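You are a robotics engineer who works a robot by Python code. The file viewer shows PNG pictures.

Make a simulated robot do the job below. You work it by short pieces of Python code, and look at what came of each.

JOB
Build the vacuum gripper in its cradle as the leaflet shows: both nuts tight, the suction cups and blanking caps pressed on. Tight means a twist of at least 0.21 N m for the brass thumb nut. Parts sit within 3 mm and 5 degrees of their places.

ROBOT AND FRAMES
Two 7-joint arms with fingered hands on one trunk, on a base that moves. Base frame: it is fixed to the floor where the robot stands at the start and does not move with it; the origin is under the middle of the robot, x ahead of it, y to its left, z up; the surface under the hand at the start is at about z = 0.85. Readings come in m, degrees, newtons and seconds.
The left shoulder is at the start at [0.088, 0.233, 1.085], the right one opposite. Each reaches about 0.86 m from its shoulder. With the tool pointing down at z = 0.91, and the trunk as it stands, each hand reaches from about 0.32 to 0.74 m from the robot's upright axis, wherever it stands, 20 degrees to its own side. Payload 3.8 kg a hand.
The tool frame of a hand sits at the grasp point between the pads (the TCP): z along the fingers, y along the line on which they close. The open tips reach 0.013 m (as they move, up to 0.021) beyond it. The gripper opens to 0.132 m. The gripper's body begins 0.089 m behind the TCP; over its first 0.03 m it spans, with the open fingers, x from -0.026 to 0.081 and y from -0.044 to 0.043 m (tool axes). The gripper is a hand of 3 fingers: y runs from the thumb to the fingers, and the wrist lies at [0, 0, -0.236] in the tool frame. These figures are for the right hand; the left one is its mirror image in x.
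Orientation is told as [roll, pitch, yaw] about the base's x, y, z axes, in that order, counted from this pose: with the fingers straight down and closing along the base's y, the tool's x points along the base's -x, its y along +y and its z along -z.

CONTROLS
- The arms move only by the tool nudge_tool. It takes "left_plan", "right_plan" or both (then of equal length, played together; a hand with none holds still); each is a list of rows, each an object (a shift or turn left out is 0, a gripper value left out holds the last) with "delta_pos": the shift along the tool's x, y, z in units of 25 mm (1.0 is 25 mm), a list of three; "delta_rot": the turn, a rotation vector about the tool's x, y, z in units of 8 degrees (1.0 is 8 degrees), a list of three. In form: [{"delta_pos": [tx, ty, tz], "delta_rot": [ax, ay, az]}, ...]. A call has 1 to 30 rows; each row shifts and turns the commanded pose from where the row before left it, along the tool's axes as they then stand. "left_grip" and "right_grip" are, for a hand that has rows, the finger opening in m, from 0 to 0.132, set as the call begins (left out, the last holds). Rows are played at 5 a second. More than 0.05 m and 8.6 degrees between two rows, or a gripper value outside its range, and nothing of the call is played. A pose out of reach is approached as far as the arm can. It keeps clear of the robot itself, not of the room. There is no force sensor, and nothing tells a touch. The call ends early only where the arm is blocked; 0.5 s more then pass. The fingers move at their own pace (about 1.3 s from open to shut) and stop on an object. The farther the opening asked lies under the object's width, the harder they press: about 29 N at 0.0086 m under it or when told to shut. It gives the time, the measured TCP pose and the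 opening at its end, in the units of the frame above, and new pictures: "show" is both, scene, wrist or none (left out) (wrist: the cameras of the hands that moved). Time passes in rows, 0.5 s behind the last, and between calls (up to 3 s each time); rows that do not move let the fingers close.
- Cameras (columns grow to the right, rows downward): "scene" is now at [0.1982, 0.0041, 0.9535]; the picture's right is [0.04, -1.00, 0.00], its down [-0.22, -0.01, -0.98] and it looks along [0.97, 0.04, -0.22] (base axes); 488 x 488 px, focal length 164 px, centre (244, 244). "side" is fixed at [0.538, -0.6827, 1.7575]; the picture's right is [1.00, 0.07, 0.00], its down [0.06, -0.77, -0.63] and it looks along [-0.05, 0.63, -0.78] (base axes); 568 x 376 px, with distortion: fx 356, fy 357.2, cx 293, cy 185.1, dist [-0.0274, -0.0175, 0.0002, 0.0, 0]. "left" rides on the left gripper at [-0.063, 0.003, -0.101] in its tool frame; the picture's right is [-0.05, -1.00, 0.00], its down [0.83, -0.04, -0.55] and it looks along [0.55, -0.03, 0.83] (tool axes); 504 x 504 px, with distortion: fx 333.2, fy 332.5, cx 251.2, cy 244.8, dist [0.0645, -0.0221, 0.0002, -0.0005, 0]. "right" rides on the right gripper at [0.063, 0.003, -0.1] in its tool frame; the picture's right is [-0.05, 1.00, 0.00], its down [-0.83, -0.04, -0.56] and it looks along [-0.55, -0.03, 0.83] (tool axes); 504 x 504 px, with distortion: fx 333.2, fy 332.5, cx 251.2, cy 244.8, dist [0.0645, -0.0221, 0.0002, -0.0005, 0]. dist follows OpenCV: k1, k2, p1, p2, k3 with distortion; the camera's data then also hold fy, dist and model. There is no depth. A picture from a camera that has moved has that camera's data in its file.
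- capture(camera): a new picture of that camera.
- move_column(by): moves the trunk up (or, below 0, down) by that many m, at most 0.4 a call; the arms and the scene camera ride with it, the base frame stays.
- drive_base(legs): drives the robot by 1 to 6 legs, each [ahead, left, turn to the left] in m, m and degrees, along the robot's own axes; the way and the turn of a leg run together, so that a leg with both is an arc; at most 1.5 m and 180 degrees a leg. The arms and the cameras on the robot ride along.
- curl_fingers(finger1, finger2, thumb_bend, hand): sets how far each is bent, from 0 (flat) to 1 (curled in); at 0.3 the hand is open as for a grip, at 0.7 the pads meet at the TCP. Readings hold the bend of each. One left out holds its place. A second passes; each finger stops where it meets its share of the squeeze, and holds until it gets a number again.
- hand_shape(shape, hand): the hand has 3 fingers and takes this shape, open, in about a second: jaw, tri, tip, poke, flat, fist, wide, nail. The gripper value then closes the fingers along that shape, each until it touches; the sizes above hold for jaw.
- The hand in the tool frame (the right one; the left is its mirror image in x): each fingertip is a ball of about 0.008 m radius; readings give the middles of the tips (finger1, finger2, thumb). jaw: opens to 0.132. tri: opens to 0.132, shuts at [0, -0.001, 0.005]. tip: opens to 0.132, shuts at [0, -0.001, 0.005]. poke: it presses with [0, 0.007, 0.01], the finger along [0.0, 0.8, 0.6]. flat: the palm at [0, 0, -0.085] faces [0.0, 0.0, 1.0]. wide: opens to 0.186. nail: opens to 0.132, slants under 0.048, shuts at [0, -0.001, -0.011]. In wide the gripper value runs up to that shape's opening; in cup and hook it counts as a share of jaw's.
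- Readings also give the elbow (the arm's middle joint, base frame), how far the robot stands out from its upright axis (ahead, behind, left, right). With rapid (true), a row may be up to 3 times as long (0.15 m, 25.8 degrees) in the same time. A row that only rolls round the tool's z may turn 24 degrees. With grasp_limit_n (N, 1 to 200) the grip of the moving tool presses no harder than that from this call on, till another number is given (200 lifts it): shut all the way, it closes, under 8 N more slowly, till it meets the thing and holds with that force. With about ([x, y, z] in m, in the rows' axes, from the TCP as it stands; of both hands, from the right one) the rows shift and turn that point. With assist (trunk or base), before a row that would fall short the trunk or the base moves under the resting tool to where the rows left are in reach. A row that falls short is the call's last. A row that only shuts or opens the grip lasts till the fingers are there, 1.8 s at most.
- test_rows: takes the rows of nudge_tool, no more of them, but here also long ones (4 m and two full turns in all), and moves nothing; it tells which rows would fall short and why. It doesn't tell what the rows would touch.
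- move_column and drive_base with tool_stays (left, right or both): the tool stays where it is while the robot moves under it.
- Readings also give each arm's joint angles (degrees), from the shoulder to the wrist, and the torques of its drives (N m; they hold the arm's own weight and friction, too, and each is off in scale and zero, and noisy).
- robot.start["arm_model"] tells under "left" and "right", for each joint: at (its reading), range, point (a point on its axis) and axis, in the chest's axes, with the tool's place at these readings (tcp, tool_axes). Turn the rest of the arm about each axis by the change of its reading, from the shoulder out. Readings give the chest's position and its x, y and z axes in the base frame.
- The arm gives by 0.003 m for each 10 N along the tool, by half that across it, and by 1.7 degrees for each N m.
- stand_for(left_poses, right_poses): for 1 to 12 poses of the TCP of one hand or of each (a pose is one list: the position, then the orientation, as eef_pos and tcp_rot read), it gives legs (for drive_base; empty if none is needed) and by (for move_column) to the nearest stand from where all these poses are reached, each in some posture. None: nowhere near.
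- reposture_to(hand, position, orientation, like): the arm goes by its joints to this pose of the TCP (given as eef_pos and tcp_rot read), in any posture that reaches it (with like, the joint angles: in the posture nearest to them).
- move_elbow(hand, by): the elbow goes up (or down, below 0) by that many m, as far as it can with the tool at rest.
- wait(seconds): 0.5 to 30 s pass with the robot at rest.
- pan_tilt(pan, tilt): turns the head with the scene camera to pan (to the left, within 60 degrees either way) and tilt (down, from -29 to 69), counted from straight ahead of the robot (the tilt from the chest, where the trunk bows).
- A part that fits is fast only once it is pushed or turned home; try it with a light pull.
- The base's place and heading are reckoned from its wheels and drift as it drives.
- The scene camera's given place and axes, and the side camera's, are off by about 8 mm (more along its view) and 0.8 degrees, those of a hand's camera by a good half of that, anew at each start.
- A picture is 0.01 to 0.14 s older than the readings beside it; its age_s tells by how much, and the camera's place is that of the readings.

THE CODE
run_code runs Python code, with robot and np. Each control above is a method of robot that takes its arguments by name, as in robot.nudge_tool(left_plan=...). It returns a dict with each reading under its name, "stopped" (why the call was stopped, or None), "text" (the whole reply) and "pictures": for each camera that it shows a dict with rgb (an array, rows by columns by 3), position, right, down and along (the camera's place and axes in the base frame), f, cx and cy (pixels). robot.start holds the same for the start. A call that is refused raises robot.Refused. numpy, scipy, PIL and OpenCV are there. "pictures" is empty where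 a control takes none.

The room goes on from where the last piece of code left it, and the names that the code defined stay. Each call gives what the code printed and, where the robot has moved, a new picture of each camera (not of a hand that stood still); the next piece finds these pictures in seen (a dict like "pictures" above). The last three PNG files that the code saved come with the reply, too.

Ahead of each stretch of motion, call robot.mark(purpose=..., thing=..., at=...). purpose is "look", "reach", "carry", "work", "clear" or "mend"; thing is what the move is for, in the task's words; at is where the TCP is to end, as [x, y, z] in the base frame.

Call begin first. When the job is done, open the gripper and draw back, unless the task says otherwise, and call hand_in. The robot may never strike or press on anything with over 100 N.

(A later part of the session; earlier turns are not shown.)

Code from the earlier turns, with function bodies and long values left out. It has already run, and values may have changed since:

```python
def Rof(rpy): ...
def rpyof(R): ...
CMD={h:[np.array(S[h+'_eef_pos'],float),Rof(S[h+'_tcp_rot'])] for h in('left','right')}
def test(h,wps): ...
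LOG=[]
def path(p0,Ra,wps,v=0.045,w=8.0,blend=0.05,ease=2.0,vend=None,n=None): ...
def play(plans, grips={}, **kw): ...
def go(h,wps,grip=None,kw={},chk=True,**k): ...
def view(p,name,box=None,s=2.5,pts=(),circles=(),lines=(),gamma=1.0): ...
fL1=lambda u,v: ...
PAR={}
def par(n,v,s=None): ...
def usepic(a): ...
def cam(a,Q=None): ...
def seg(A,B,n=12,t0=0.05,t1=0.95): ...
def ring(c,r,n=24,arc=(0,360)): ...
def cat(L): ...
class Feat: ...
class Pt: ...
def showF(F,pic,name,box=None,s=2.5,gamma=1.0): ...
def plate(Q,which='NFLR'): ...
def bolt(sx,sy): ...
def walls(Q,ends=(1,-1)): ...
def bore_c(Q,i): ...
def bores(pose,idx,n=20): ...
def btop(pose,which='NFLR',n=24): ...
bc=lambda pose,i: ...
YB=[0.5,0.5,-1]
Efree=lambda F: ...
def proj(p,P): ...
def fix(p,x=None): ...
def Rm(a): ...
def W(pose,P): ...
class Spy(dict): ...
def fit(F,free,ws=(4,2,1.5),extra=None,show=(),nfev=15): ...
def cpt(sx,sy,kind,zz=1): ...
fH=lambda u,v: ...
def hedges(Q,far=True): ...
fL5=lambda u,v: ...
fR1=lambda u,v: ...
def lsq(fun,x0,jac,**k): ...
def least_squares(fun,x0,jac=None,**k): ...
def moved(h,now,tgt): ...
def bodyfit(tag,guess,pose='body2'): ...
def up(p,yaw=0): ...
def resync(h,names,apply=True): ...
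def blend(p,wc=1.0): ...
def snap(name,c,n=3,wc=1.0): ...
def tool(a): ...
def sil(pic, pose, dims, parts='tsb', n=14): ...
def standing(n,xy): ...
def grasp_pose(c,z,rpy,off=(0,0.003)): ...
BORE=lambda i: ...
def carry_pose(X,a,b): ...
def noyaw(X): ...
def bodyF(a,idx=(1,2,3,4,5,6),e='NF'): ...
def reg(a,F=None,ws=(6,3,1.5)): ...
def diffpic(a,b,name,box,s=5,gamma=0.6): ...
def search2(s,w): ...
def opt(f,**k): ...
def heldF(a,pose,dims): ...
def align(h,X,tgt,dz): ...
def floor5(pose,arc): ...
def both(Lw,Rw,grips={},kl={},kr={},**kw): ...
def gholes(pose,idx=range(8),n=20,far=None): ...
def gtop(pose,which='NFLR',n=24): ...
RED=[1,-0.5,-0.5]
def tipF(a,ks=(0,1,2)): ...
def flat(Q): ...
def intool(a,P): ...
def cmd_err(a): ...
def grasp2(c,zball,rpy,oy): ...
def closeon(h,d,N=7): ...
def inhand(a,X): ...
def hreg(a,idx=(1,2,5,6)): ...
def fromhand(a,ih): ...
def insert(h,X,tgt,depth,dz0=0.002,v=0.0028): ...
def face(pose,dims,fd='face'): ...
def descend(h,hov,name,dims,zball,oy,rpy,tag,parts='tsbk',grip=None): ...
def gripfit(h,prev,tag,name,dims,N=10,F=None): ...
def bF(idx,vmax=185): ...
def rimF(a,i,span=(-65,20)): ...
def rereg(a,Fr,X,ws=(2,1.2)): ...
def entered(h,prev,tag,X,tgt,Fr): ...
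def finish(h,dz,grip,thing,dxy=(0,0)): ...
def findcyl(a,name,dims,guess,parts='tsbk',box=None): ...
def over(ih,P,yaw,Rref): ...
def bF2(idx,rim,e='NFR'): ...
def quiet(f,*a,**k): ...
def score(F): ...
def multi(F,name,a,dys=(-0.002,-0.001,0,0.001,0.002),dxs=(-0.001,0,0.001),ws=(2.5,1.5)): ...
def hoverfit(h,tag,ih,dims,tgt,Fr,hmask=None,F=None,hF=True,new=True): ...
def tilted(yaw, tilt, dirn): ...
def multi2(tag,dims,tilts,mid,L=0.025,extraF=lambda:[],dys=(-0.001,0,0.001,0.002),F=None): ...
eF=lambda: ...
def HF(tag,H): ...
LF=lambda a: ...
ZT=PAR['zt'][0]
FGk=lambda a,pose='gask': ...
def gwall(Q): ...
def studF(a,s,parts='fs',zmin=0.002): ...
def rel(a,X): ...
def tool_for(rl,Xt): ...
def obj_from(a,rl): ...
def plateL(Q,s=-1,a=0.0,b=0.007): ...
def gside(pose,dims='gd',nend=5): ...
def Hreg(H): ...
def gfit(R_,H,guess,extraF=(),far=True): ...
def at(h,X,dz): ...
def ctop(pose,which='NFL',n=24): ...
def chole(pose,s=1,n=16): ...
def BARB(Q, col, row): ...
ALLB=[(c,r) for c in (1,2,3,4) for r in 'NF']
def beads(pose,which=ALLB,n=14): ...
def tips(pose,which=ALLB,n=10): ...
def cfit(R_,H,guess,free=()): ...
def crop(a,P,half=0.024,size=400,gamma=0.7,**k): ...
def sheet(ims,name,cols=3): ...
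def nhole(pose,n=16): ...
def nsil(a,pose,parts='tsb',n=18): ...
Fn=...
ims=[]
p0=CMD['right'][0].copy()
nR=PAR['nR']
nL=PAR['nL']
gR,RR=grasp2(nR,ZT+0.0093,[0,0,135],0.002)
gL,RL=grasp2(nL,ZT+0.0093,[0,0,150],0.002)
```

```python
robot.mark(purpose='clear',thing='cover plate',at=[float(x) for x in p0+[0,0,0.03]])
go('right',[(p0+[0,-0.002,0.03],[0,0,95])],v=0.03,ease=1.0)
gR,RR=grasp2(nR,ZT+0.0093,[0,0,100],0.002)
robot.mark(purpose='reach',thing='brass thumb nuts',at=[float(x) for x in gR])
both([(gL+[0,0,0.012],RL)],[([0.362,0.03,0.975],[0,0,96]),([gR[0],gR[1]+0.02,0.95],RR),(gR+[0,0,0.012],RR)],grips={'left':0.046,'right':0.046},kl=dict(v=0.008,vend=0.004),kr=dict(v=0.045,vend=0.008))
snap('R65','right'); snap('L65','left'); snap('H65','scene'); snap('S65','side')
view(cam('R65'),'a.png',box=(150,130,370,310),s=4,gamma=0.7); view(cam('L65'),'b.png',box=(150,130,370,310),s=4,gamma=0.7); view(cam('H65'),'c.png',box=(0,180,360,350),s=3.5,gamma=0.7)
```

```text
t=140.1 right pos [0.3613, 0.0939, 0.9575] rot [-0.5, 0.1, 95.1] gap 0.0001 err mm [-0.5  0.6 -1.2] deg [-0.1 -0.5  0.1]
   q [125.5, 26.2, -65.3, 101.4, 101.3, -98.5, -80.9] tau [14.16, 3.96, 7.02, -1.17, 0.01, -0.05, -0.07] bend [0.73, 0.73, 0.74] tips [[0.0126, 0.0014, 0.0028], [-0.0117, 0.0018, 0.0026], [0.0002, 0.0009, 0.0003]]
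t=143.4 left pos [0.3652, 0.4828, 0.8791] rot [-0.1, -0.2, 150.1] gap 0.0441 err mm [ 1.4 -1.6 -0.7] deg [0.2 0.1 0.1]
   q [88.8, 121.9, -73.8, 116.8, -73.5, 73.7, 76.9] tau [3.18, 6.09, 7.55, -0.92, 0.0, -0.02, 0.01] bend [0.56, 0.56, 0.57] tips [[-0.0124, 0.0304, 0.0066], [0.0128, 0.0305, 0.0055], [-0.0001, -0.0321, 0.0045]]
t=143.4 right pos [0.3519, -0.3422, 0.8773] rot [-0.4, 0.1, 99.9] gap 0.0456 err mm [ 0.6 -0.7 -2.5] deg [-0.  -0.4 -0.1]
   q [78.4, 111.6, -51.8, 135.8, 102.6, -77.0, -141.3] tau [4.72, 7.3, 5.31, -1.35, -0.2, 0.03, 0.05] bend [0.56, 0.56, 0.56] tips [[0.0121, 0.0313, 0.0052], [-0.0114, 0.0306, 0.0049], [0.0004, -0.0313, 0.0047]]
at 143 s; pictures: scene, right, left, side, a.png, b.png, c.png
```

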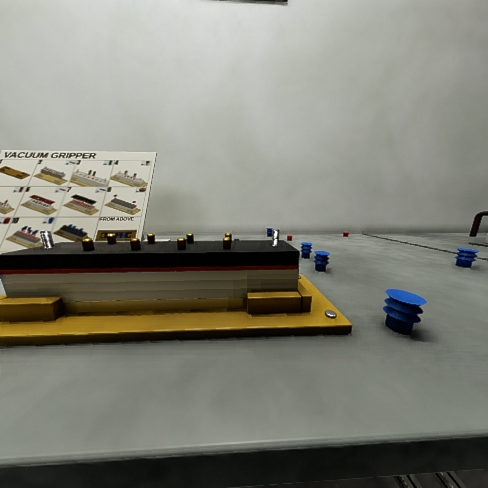

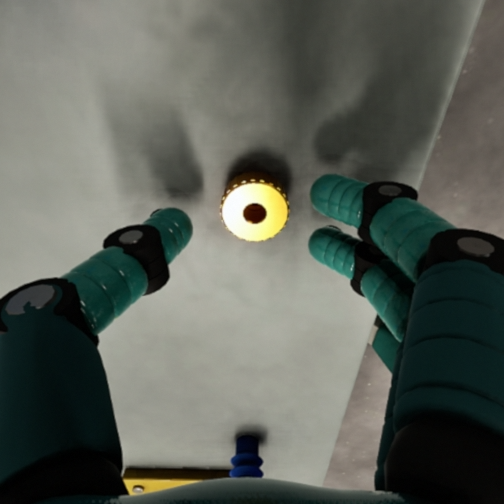

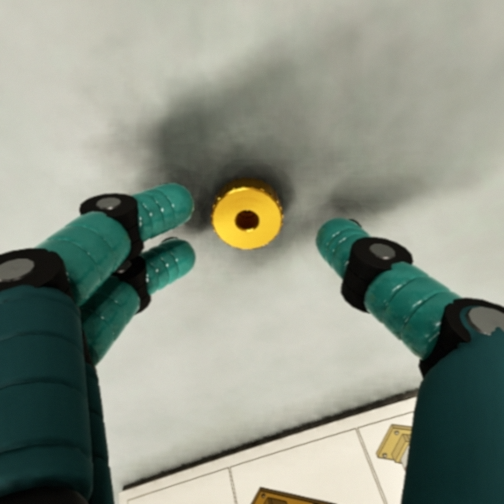

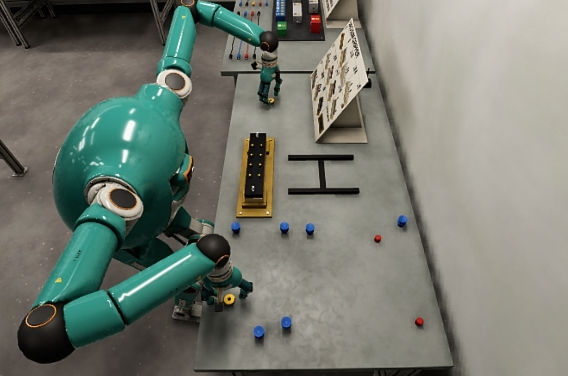

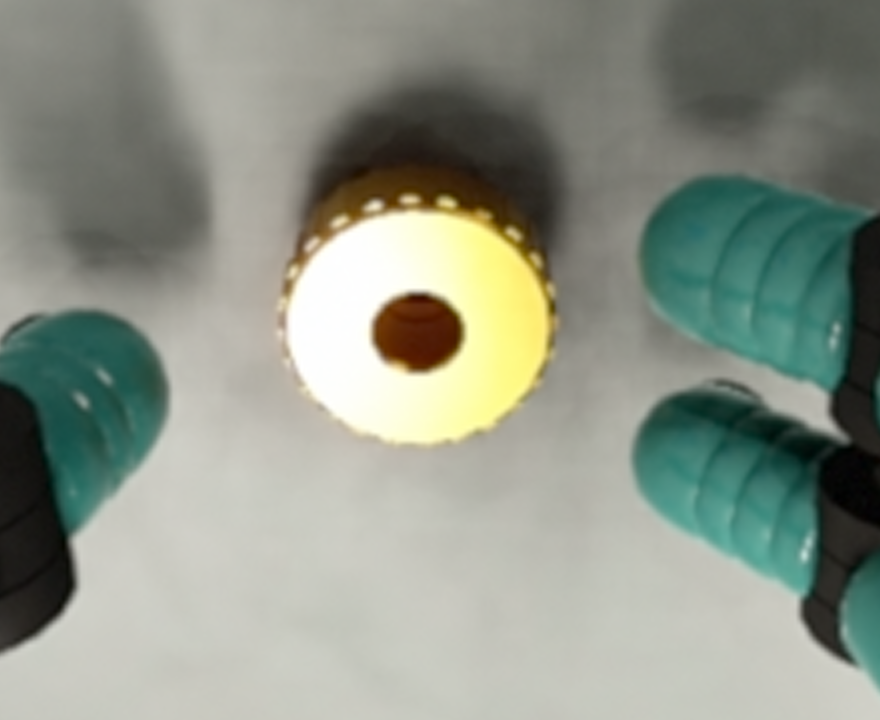

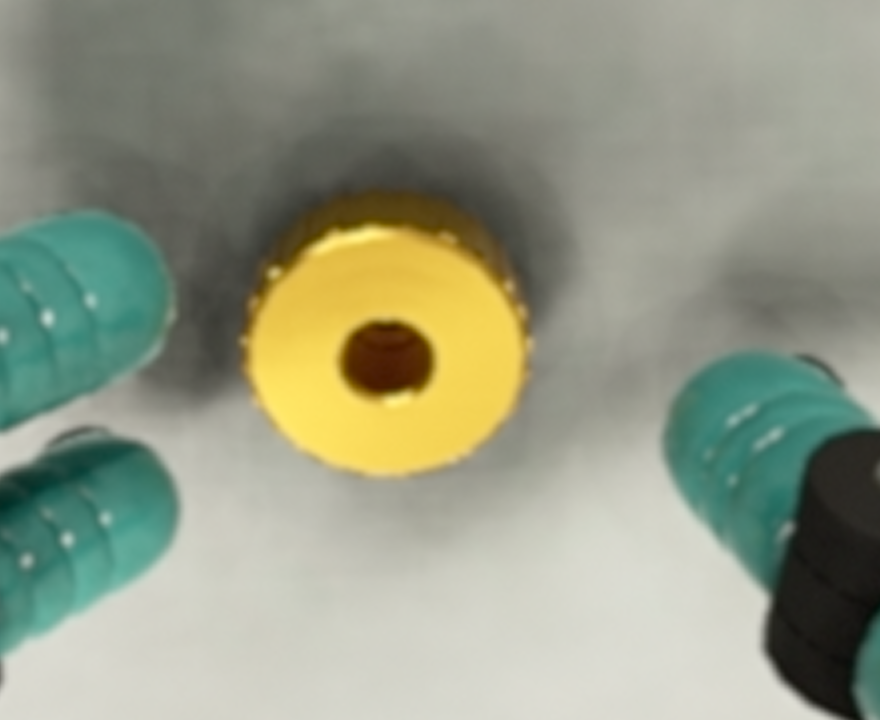

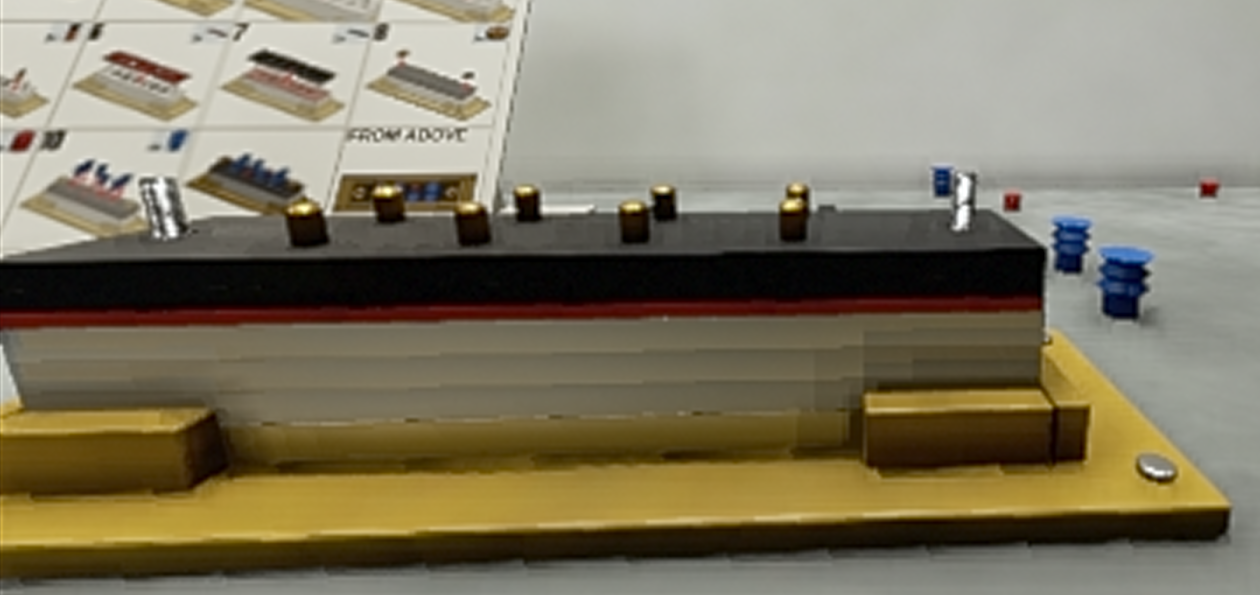

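```python
print([(l['t'],l.get('chest position'),l.get('robot x, y, heading')) for l in LOG[-7:]])
def nutF(a,pose,bottom=True): 
    F=[opt(Feat(a,nsil(a,pose,'t',24),chan=YB),teal=0.75),Feat(a,nhole(pose,20))]
    if bottom: F.append(Feat(a,nsil(a,pose,'b',20),sig=1.0))
    return F
par('nR',PAR['nR'],[.02,.02,.0003,1e-5,1e-5,1e-5]); par('nL',PAR['nL'],[.02,.02,.0003,1e-5,1e-5,1e-5])
FL=nutF('L65','nL'); FR=[Feat('R65',nsil('R65','nR','t',24)),Feat('R65',nhole('nR',20)),Feat('R65',nsil('R65','nR','b',20),sig=1.0)]
quiet(fit,FL,['E_L65'],ws=(5,3)); quiet(fit,FR,['nR'],ws=(7,4,2))
fit(FL+FR+Fn,['nut','nh','nL','nR','E_L65','E_R65','E_L48','E_R9'],ws=(2,1.5),show=True)
sheet([showF(FL,'L65',None,(197,165,297,265),5,gamma=0.7),showF(FR,'R65',None,(205,160,305,260),5,gamma=0.7)],'a.png',2)
for a,n in(('L65','nL'),('R65','nR')): print(a,'nut top in tool',intool(a,PAR[n][:3]+[0,0,PAR['nut'][1]])*1000,cmd_err(a)*1000)
def Hreg2(H): return [Feat(H,lambda Q:hedges(Q,False)),Feat(H,btop('body','N'),chan=RED),Feat(H,btop('body','v'))]
Fh=Hreg2('H65'); fit(Fh,['E_H65'],ws=(4,2.5,1.5),show=True)
par('cs',PAR['body']+[0,0,0.0165,0,0,0],[.0005,.0005,.003,.005,.005,.003])
Fs=[Feat('H65',ctop('cs','NFRv',40)),Feat('H65',ctop('cs','n',40),chan=RED)]
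fit(Fs,['cs','cvd'],ws=(2,1.5),show=True); print((PAR['cs']-PAR['body'])*([1000]*3+[57.3]*3))
showF(Fh+Fs,'H65','b.png',box=(0,200,360,350),s=3.5,gamma=0.7)
```

```text
[(130.5, [0.0404, -0.001, 1.0748], [0.0016, -0.0006, 0.1]), (132.3, [0.0406, -0.0009, 1.0748], [0.0016, -0.0006, 0.1]), (135.3, [0.0415, -0.0002, 1.0733], [0.0016, -0.0006, 0.1]), (136.7, [0.0416, -0.0001, 1.0733], [0.0016, -0.0006, 0.1]), (138.6, [0.0427, 0.0008, 1.0743], [0.0019, -0.0006, 0.1]), (140.1, [0.0408, -0.0, 1.0753], [0.0016, -0.0006, 0.1]), (143.4, [0.0413, -0.0004, 1.0767], [0.0016, -0.0006, 0.1])]
nut [13.81 11.84 13.71 12.5 ] sd [0.09 0.22 0.05 2.  ]
nh [4.76] sd [0.04]
nL [362.4  482.59 853.79   0.     0.    -0.  ] sd [0.13 0.33 0.19 0.   0.   0.  ]
nR [ 350.42 -342.58  853.52    0.      0.      0.  ] sd [0.47 0.51 0.28 0.   0.   0.  ]
E_L65 [ 0.3   0.12 -0.28 -0.01  0.02  0.  ] sd [0.32 0.28 0.39 0.08 0.08 0.09]
E_R65 [ 0.2   0.21 -0.08 -0.01  0.01  0.  ] sd [0.44 0.43 0.42 0.08 0.08 0.09]
E_L48 [-0.21 -0.28 -0.12  0.02 -0.02 -0.  ] sd [0.33 0.3  0.42 0.08 0.08 0.09]
E_R9 [-0.07  0.26  0.01 -0.06 -0.01 -0.03] sd [0.45 0.44 0.48 0.07 0.06 0.08]
{'L65': (60, 0.2), 'R65': (60, 0.22), 'L48': (48, 0.18), 'R61': (56, 0.31), 'R9': (44, 0.25)}
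L65 nut top in tool [-1.4767  3.0086 14.3711] [1.447  0.0189 0.1562]
R65 nut top in tool [ 0.3917  1.4278 13.5324] [ 0.3659 -0.4588 -0.9436]
E_H65 [-0.02  0.11  0.26 -0.   -0.01 -0.03] sd [0.26 0.21 0.19 0.08 0.06 0.04]
{'H65': (112, 0.28)}
cs [361.38  94.03 917.62   0.03   0.18   4.91] sd [0.48 0.22 0.13 0.06 0.13 0.16]
cvd [ 27.92 135.38  13.41   4.64 118.46] sd [0.01 0.01 0.11 0.01 0.01]
{'H65': (135, 0.13)}
[ 0.2406  0.6716 17.5074  0.0314  0.1826  0.0528]
at 143 s; pictures: a.png, b.png
```

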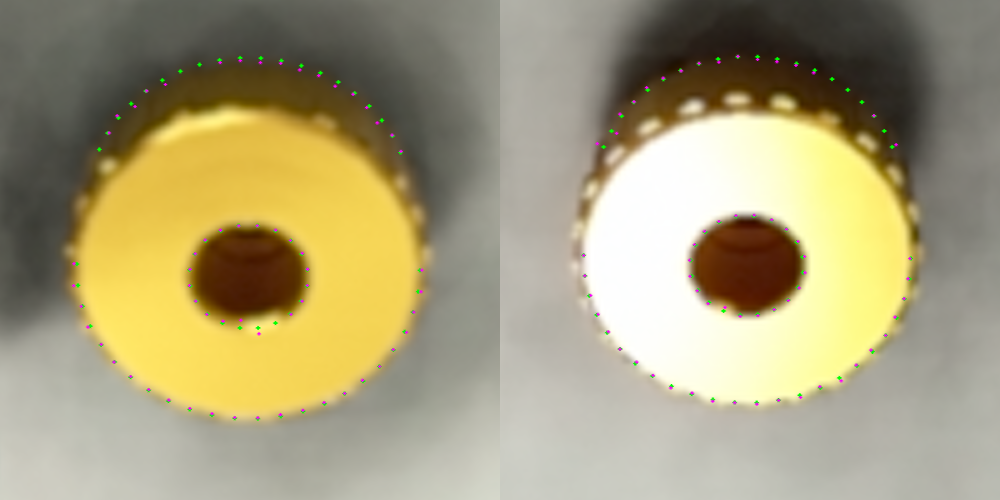

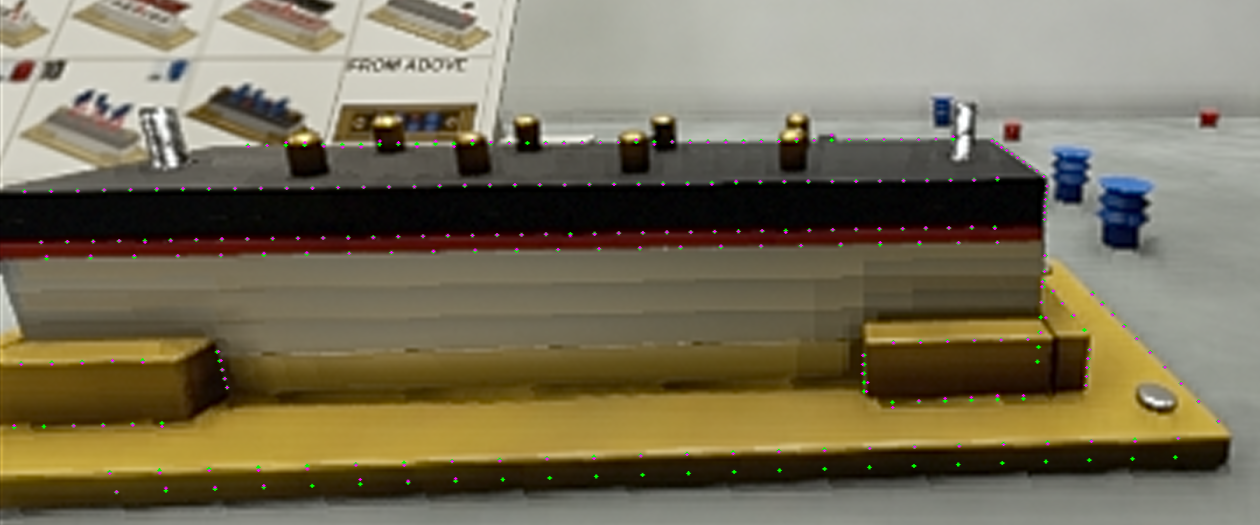

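```python
W_={}
for h,a,n in(('left','L65','nL'),('right','R65','nR')):
    d=intool(a,PAR[n][:3]+[0,0,PAR['nut'][1]])-[0,0.002,0.0016]
    R=Rof([0.0,0.0,rpyof(CMD[h][1])[2]]) if h=='left' else Rof([0.3,-0.1,100])
    W_[h]=[(CMD[h][0]+CMD[h][1]@d,R)]
both(W_['left'],W_['right'],kl=dict(v=0.005,n=4),kr=dict(v=0.005,n=4))
snap('R66','right'); snap('L66','left')
for a,n,F in(('L66','nL',nutF('L66','nL')),('R66','nR',[Feat('R66',nsil('R66','nR','t',24)),Feat('R66',nhole('nR',20))])):
    fit(F,['E_'+a],ws=(4,2,1.5),show=True); print(a,'nut top in tool',intool(a,PAR[n][:3]+[0,0,PAR['nut'][1]])*1000)
sheet([view(cam(a),None,box=(160,150,350,300),s=3.5,gamma=0.7) for a in('L66','R66')],'a.png',2)
```

```text
t=144.7 left pos [0.3628, 0.4842, 0.8664] rot [-0.1, -0.2, 150.1] gap 0.0441 err mm [ 0.8 -0.1 -0.7] deg [0.2 0.1 0.1]
   q [87.6, 121.7, -74.9, 117.3, -74.3, 71.4, 77.0] tau [3.12, 6.0, 7.55, -1.34, 0.04, -0.06, 0.0] bend [0.56, 0.56, 0.57] tips [[-0.0124, 0.0304, 0.0066], [0.0128, 0.0305, 0.0055], [-0.0001, -0.0321, 0.0045]]
t=144.7 right pos [0.3527, -0.3425, 0.866] rot [-0.4, 0.1, 99.8] gap 0.0456 err mm [ 0.8 -0.7 -1.9] deg [-0.1 -0.7 -0.2]
   q [77.0, 110.7, -52.7, 135.8, 100.5, -75.6, -140.8] tau [4.79, 8.62, 5.53, -0.85, 0.03, 0.12, -0.07] bend [0.56, 0.56, 0.56] tips [[0.0121, 0.0313, 0.0052], [-0.0114, 0.0306, 0.0049], [0.0004, -0.0313, 0.0047]]
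E_L66 [ 0.19  0.2  -0.75 -0.02  0.01 -0.  ] sd [0.18 0.18 0.3  0.08 0.08 0.09]
{'L66': (62, 0.27)}
L66 nut top in tool [0.6993 2.4279 2.0661]
E_R66 [-0.08 -0.3   0.16  0.03 -0.01 -0.  ] sd [0.19 0.19 0.37 0.08 0.08 0.09]
{'R66': (43, 0.18)}
R66 nut top in tool [-0.2273  2.5333  1.0669]
at 145 s; pictures: scene, right, left, side, a.png
```

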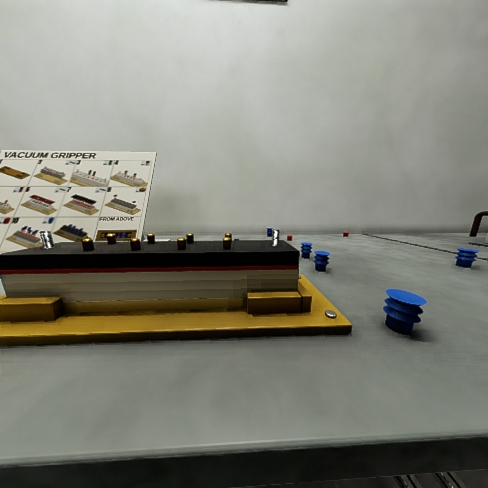

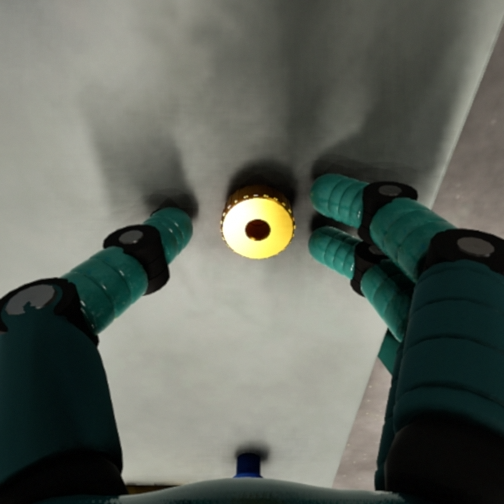

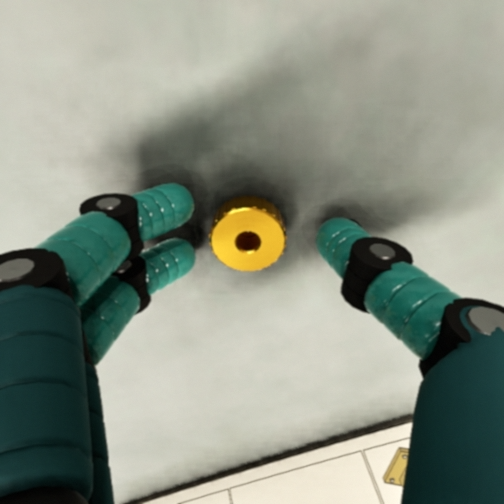

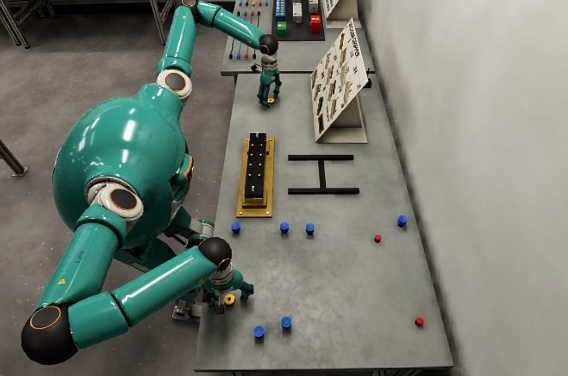

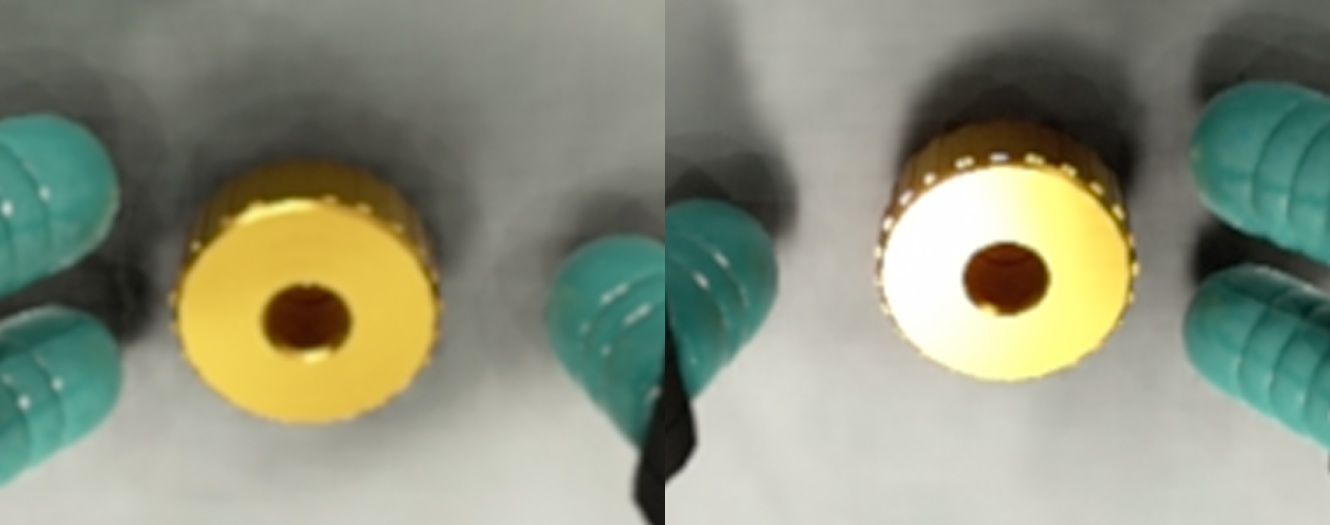

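```python
pl={'left':[(CMD['left'][0]-[0,0,0.001],CMD['left'][1])],'right':[(CMD['right'][0]-[0,0,0.0003],CMD['right'][1])]}
play({h:v*4 for h,v in pl.items()},{'left':0.0,'right':0.0},grasp_limit_n=12)
snap('R67','right'); snap('L67','left')
IH={}
for h,a,n in(('left','L67','nL'),('right','R67','nR')):
    par('hn'+h[0],PAR[n],[.003,.003,.001,.02,.02,1e-5])
    F=[opt(Feat(a,nsil(a,'hn'+h[0],'t',24),chan=YB if h=='left' else None),teal=0.5),Feat(a,nhole('hn'+h[0],20))]
    fit(F,['hn'+h[0]],ws=(5,2,1.5),show=True); IH[h]=inhand(a,PAR['hn'+h[0]]); print(h,IH[h][0]*1000,IH[h][1])
sheet([view(cam(a),None,box=(160,150,350,300),s=3.5,gamma=0.7) for a in('L67','R67')],'a.png',2)
```

```text
t=146.0 left pos [0.3637, 0.4859, 0.8672] rot [-0.1, -0.2, 150.1] gap 0.0198 err mm [1.7 1.6 1.1] deg [0.2 0.1 0.1]
   q [87.6, 121.7, -75.0, 117.3, -74.4, 71.2, 77.0] tau [2.79, 6.12, 7.45, -1.09, -0.05, -0.14, -0.02] bend [0.64, 0.63, 0.64] tips [[-0.0117, 0.0177, 0.0044], [0.0121, 0.0184, 0.0056], [0.0, -0.0176, 0.0034]]
t=146.0 right pos [0.3521, -0.343, 0.8656] rot [-0.4, 0.1, 99.8] gap 0.0207 err mm [ 0.2 -1.2 -2. ] deg [-0.1 -0.7 -0.2]
   q [77.1, 110.9, -52.6, 135.8, 100.7, -75.6, -140.9] tau [5.35, 8.12, 5.38, -1.03, -0.22, 0.18, 0.02] bend [0.63, 0.63, 0.64] tips [[0.0115, 0.0194, 0.0067], [-0.0119, 0.0184, 0.0048], [0.0, -0.0194, 0.0045]]
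hnl [363.31 483.46 854.04   0.84   0.79   0.  ] sd [0.35 0.22 0.46 0.63 0.61 0.  ]
{'L67': (41, 0.15)}
left [ 0.8241  2.091  12.6481] [ 0.0168  0.0042 -0.9999]
hnr [ 350.64 -342.52  853.55    0.31    0.3     0.  ] sd [0.13 0.37 0.46 0.65 0.72 0.  ]
{'R67': (44, 0.15)}
right [-0.0486  1.9152 13.0671] [ 0.008  -0.0091 -0.9999]
at 146 s; pictures: scene, right, left, side, a.png
```

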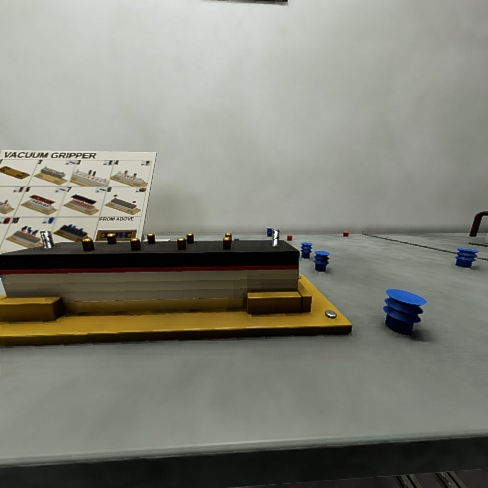

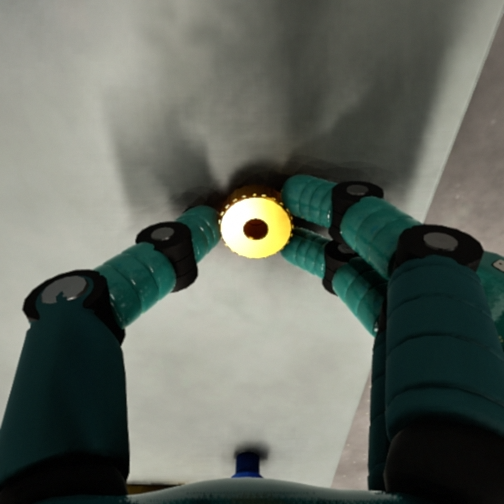

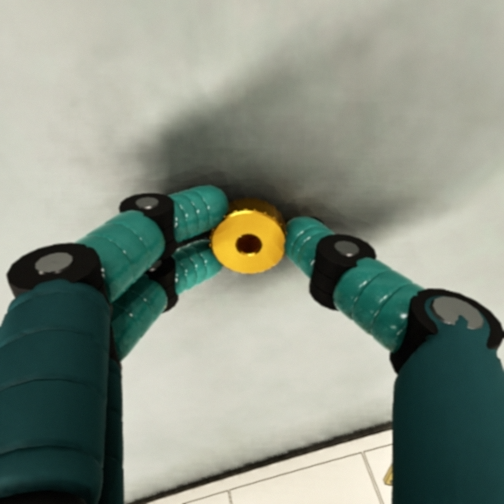

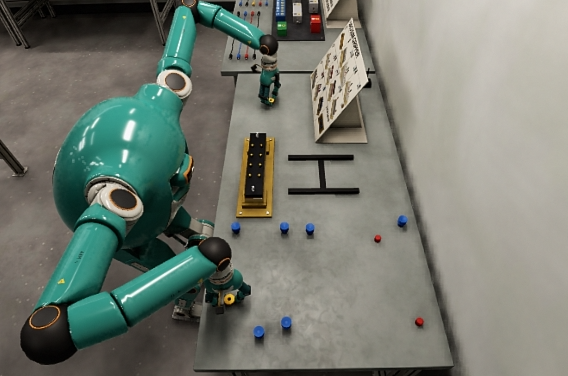

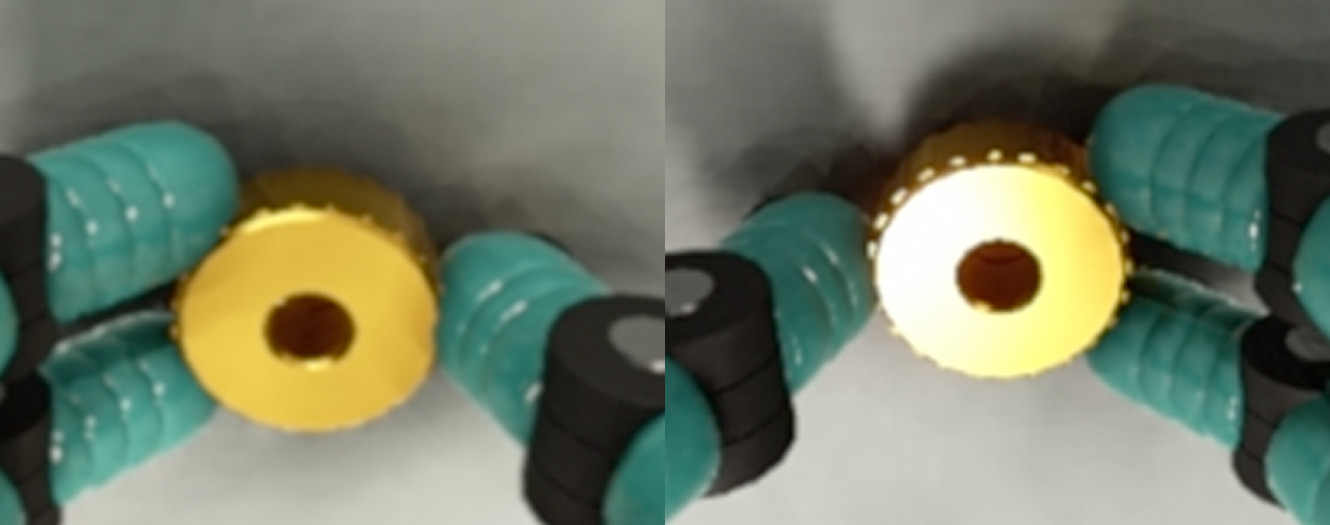

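```python
def STUD(s,dz=0): return W(PAR['body'],[0,s*0.1183,PAR['stud'][2]+dz])
IH['left']=(IH['left'][0],np.array([0.006,0.002,-1.0])); IH['right']=(IH['right'][0],np.array([0.004,-0.005,-1.0]))
pL,RL=over(IH['left'],STUD(1,0.006),183,CMD['left'][1]); pR,RR=over(IH['right'],STUD(-1,0.006),165,CMD['right'][1])
print(pL,rpyof(RL),pR,rpyof(RR))
l0=CMD['left'][0]; r0=CMD['right'][0]
Lw=[(l0+[0,-0.005,0.10],None),(pL+[0,0.01,0.016],RL),(pL,RL)]
Rw=[(r0+[0,0.005,0.10],None),(pR+[0,-0.01,0.016],RR),(pR,RR)]
robot.mark(purpose='carry',thing='brass thumb nuts',at=[float(x) for x in pR])
a=path(*CMD['right'],Rw,v=0.035,vend=0.006,blend=[0.06,0.015]); n=len(a); print(n)
both(Lw,Rw,kl=dict(v=0.035,vend=0.006,blend=[0.06,0.015],n=n),kr=dict(v=0.035,vend=0.006,blend=[0.06,0.015]))
snap('R68','right'); snap('L68','left'); snap('H68','scene')
sheet([view(cam(a),None,box=(160,120,350,300),s=3.5,gamma=0.7) for a in('L68','R68')],'a.png',2); view(cam('H68'),'b.png',box=(0,170,360,350),s=3.5,gamma=0.7)
```

```text
[0.3501 0.2133 0.9536] [   0.1146    0.3438 -176.9997] [ 0.3716 -0.0227  0.954 ] [ -0.2865   0.2292 164.9993]
17
t=149.9 left pos [0.3529, 0.2126, 0.9532] rot [0.0, 0.2, -176.9] gap 0.0192 err mm [ 2.8 -0.7 -0.4] deg [0.1 0.1 0.1]
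   q [107.1, 85.7, -53.8, 136.1, -68.2, 96.3, 171.7] tau [7.16, 4.14, 6.68, -1.15, 0.06, -0.2, -0.08] bend [0.64, 0.63, 0.65] tips [[-0.0116, 0.0171, 0.005], [0.0121, 0.0184, 0.0056], [0.0, -0.0176, 0.0034]]
t=149.9 right pos [0.3713, -0.0225, 0.9529] rot [-0.6, 0.7, 164.7] gap 0.0198 err mm [-0.3  0.2 -1.1] deg [ 0.2 -0.5 -0.3]
   q [116.0, 44.9, -58.6, 119.1, 102.3, -101.9, -153.0] tau [12.8, 4.11, 6.38, -0.85, -0.1, 0.04, -0.04] bend [0.63, 0.64, 0.65] tips [[0.0116, 0.0184, 0.0048], [-0.0125, 0.0179, 0.0052], [0.0007, -0.0168, 0.0045]]
at 150 s; pictures: scene, right, left, side, a.png, b.png
```

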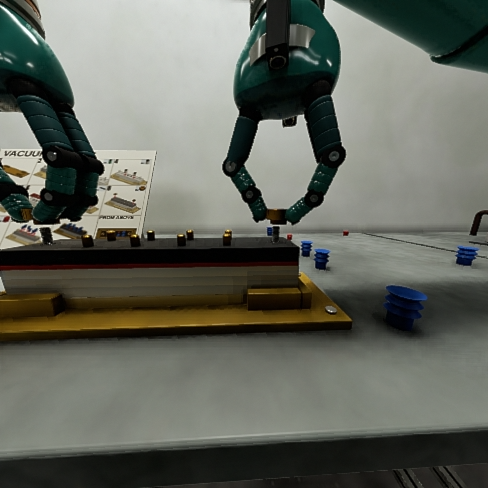

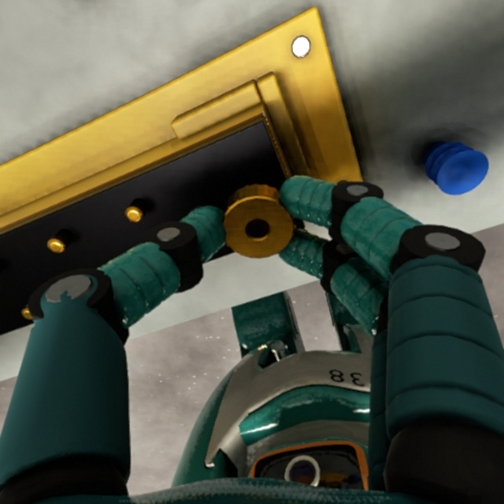

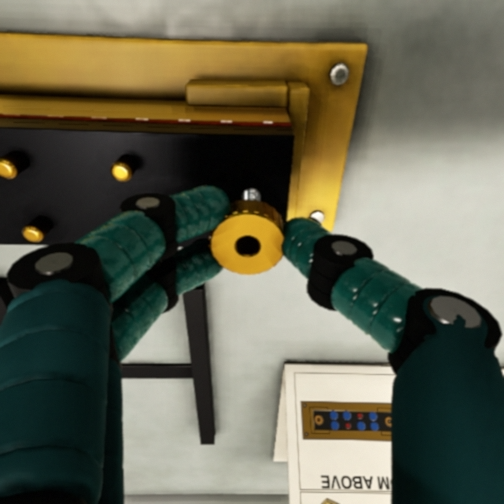

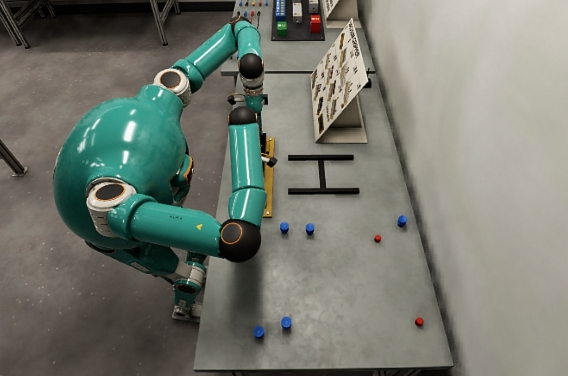

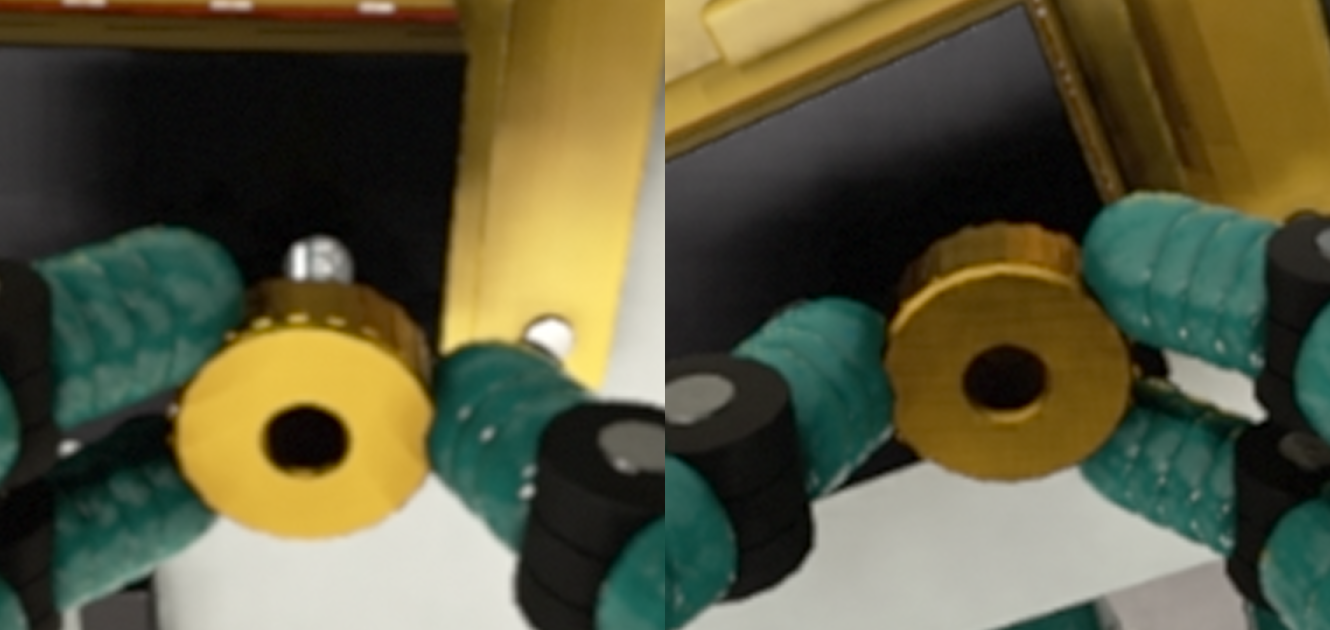

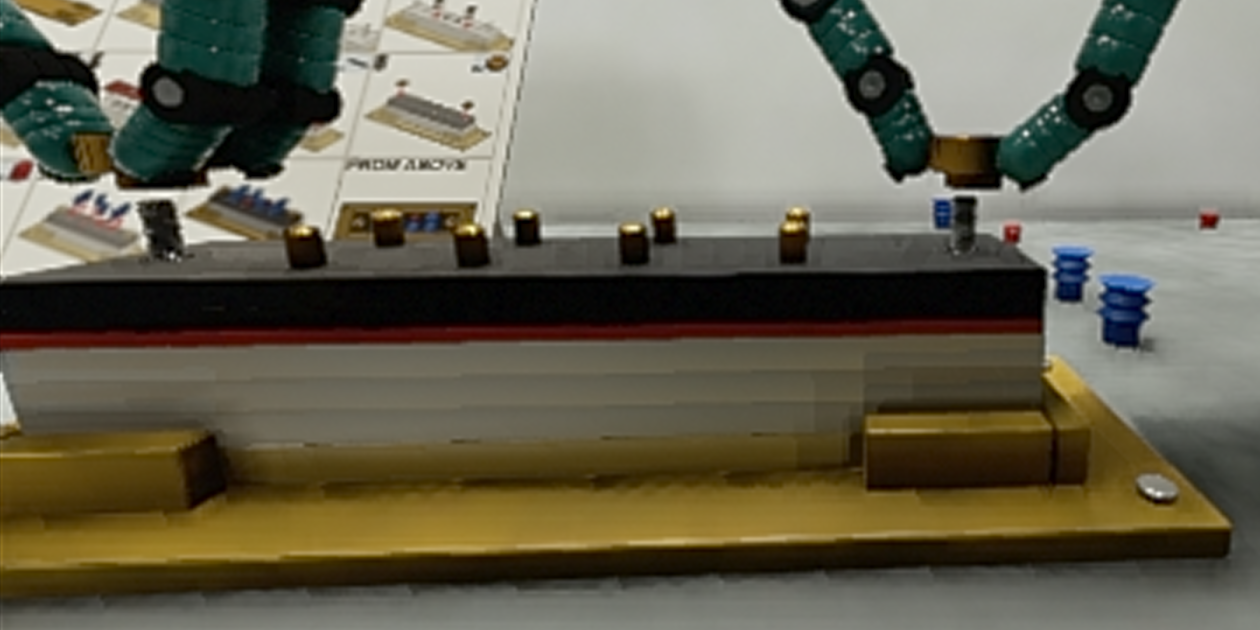

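```python
view(cam('H68'),'a.png',box=(250,195,305,250),s=14,gamma=0.6)
view(cam('H68'),'c.png',box=(10,195,90,255),s=12,gamma=0.6)
def asm(a,barbs=ALLB):  # features of the assembly as seen by a hand camera
    return [Feat(a,ctop('cs','NFLR',40)),Feat(a,plate,chan=YB),Feat(a,beads('cs',barbs),chan=YB)]
FF={}
Fh=Hreg2('H68')+[Feat('H68',ctop('cs','NFRv',40))]; quiet(fit,Fh,['E_H68'],ws=(3,1.5))
for a in('L68','R68'):
    FF[a]=asm(a); fit(FF[a],['E_'+a],ws=(6,3,1.5),show=True)
sheet([showF(FF[a],a,None,box=(0,0,400,340),s=2,gamma=0.7) for a in('L68','R68')],'b.png',2)
```

```text
E_L68 [-0.55 -0.84  0.75 -0.24 -0.01  0.01] sd [0.2  0.15 0.11 0.05 0.06 0.04]
{'L68': (87, 0.3)}
E_R68 [ 0.83  0.5   1.29  0.18 -0.    0.12] sd [0.18 0.16 0.12 0.05 0.05 0.04]
{'R68': (103, 0.24)}
at 150 s; pictures: a.png, c.png, b.png
```

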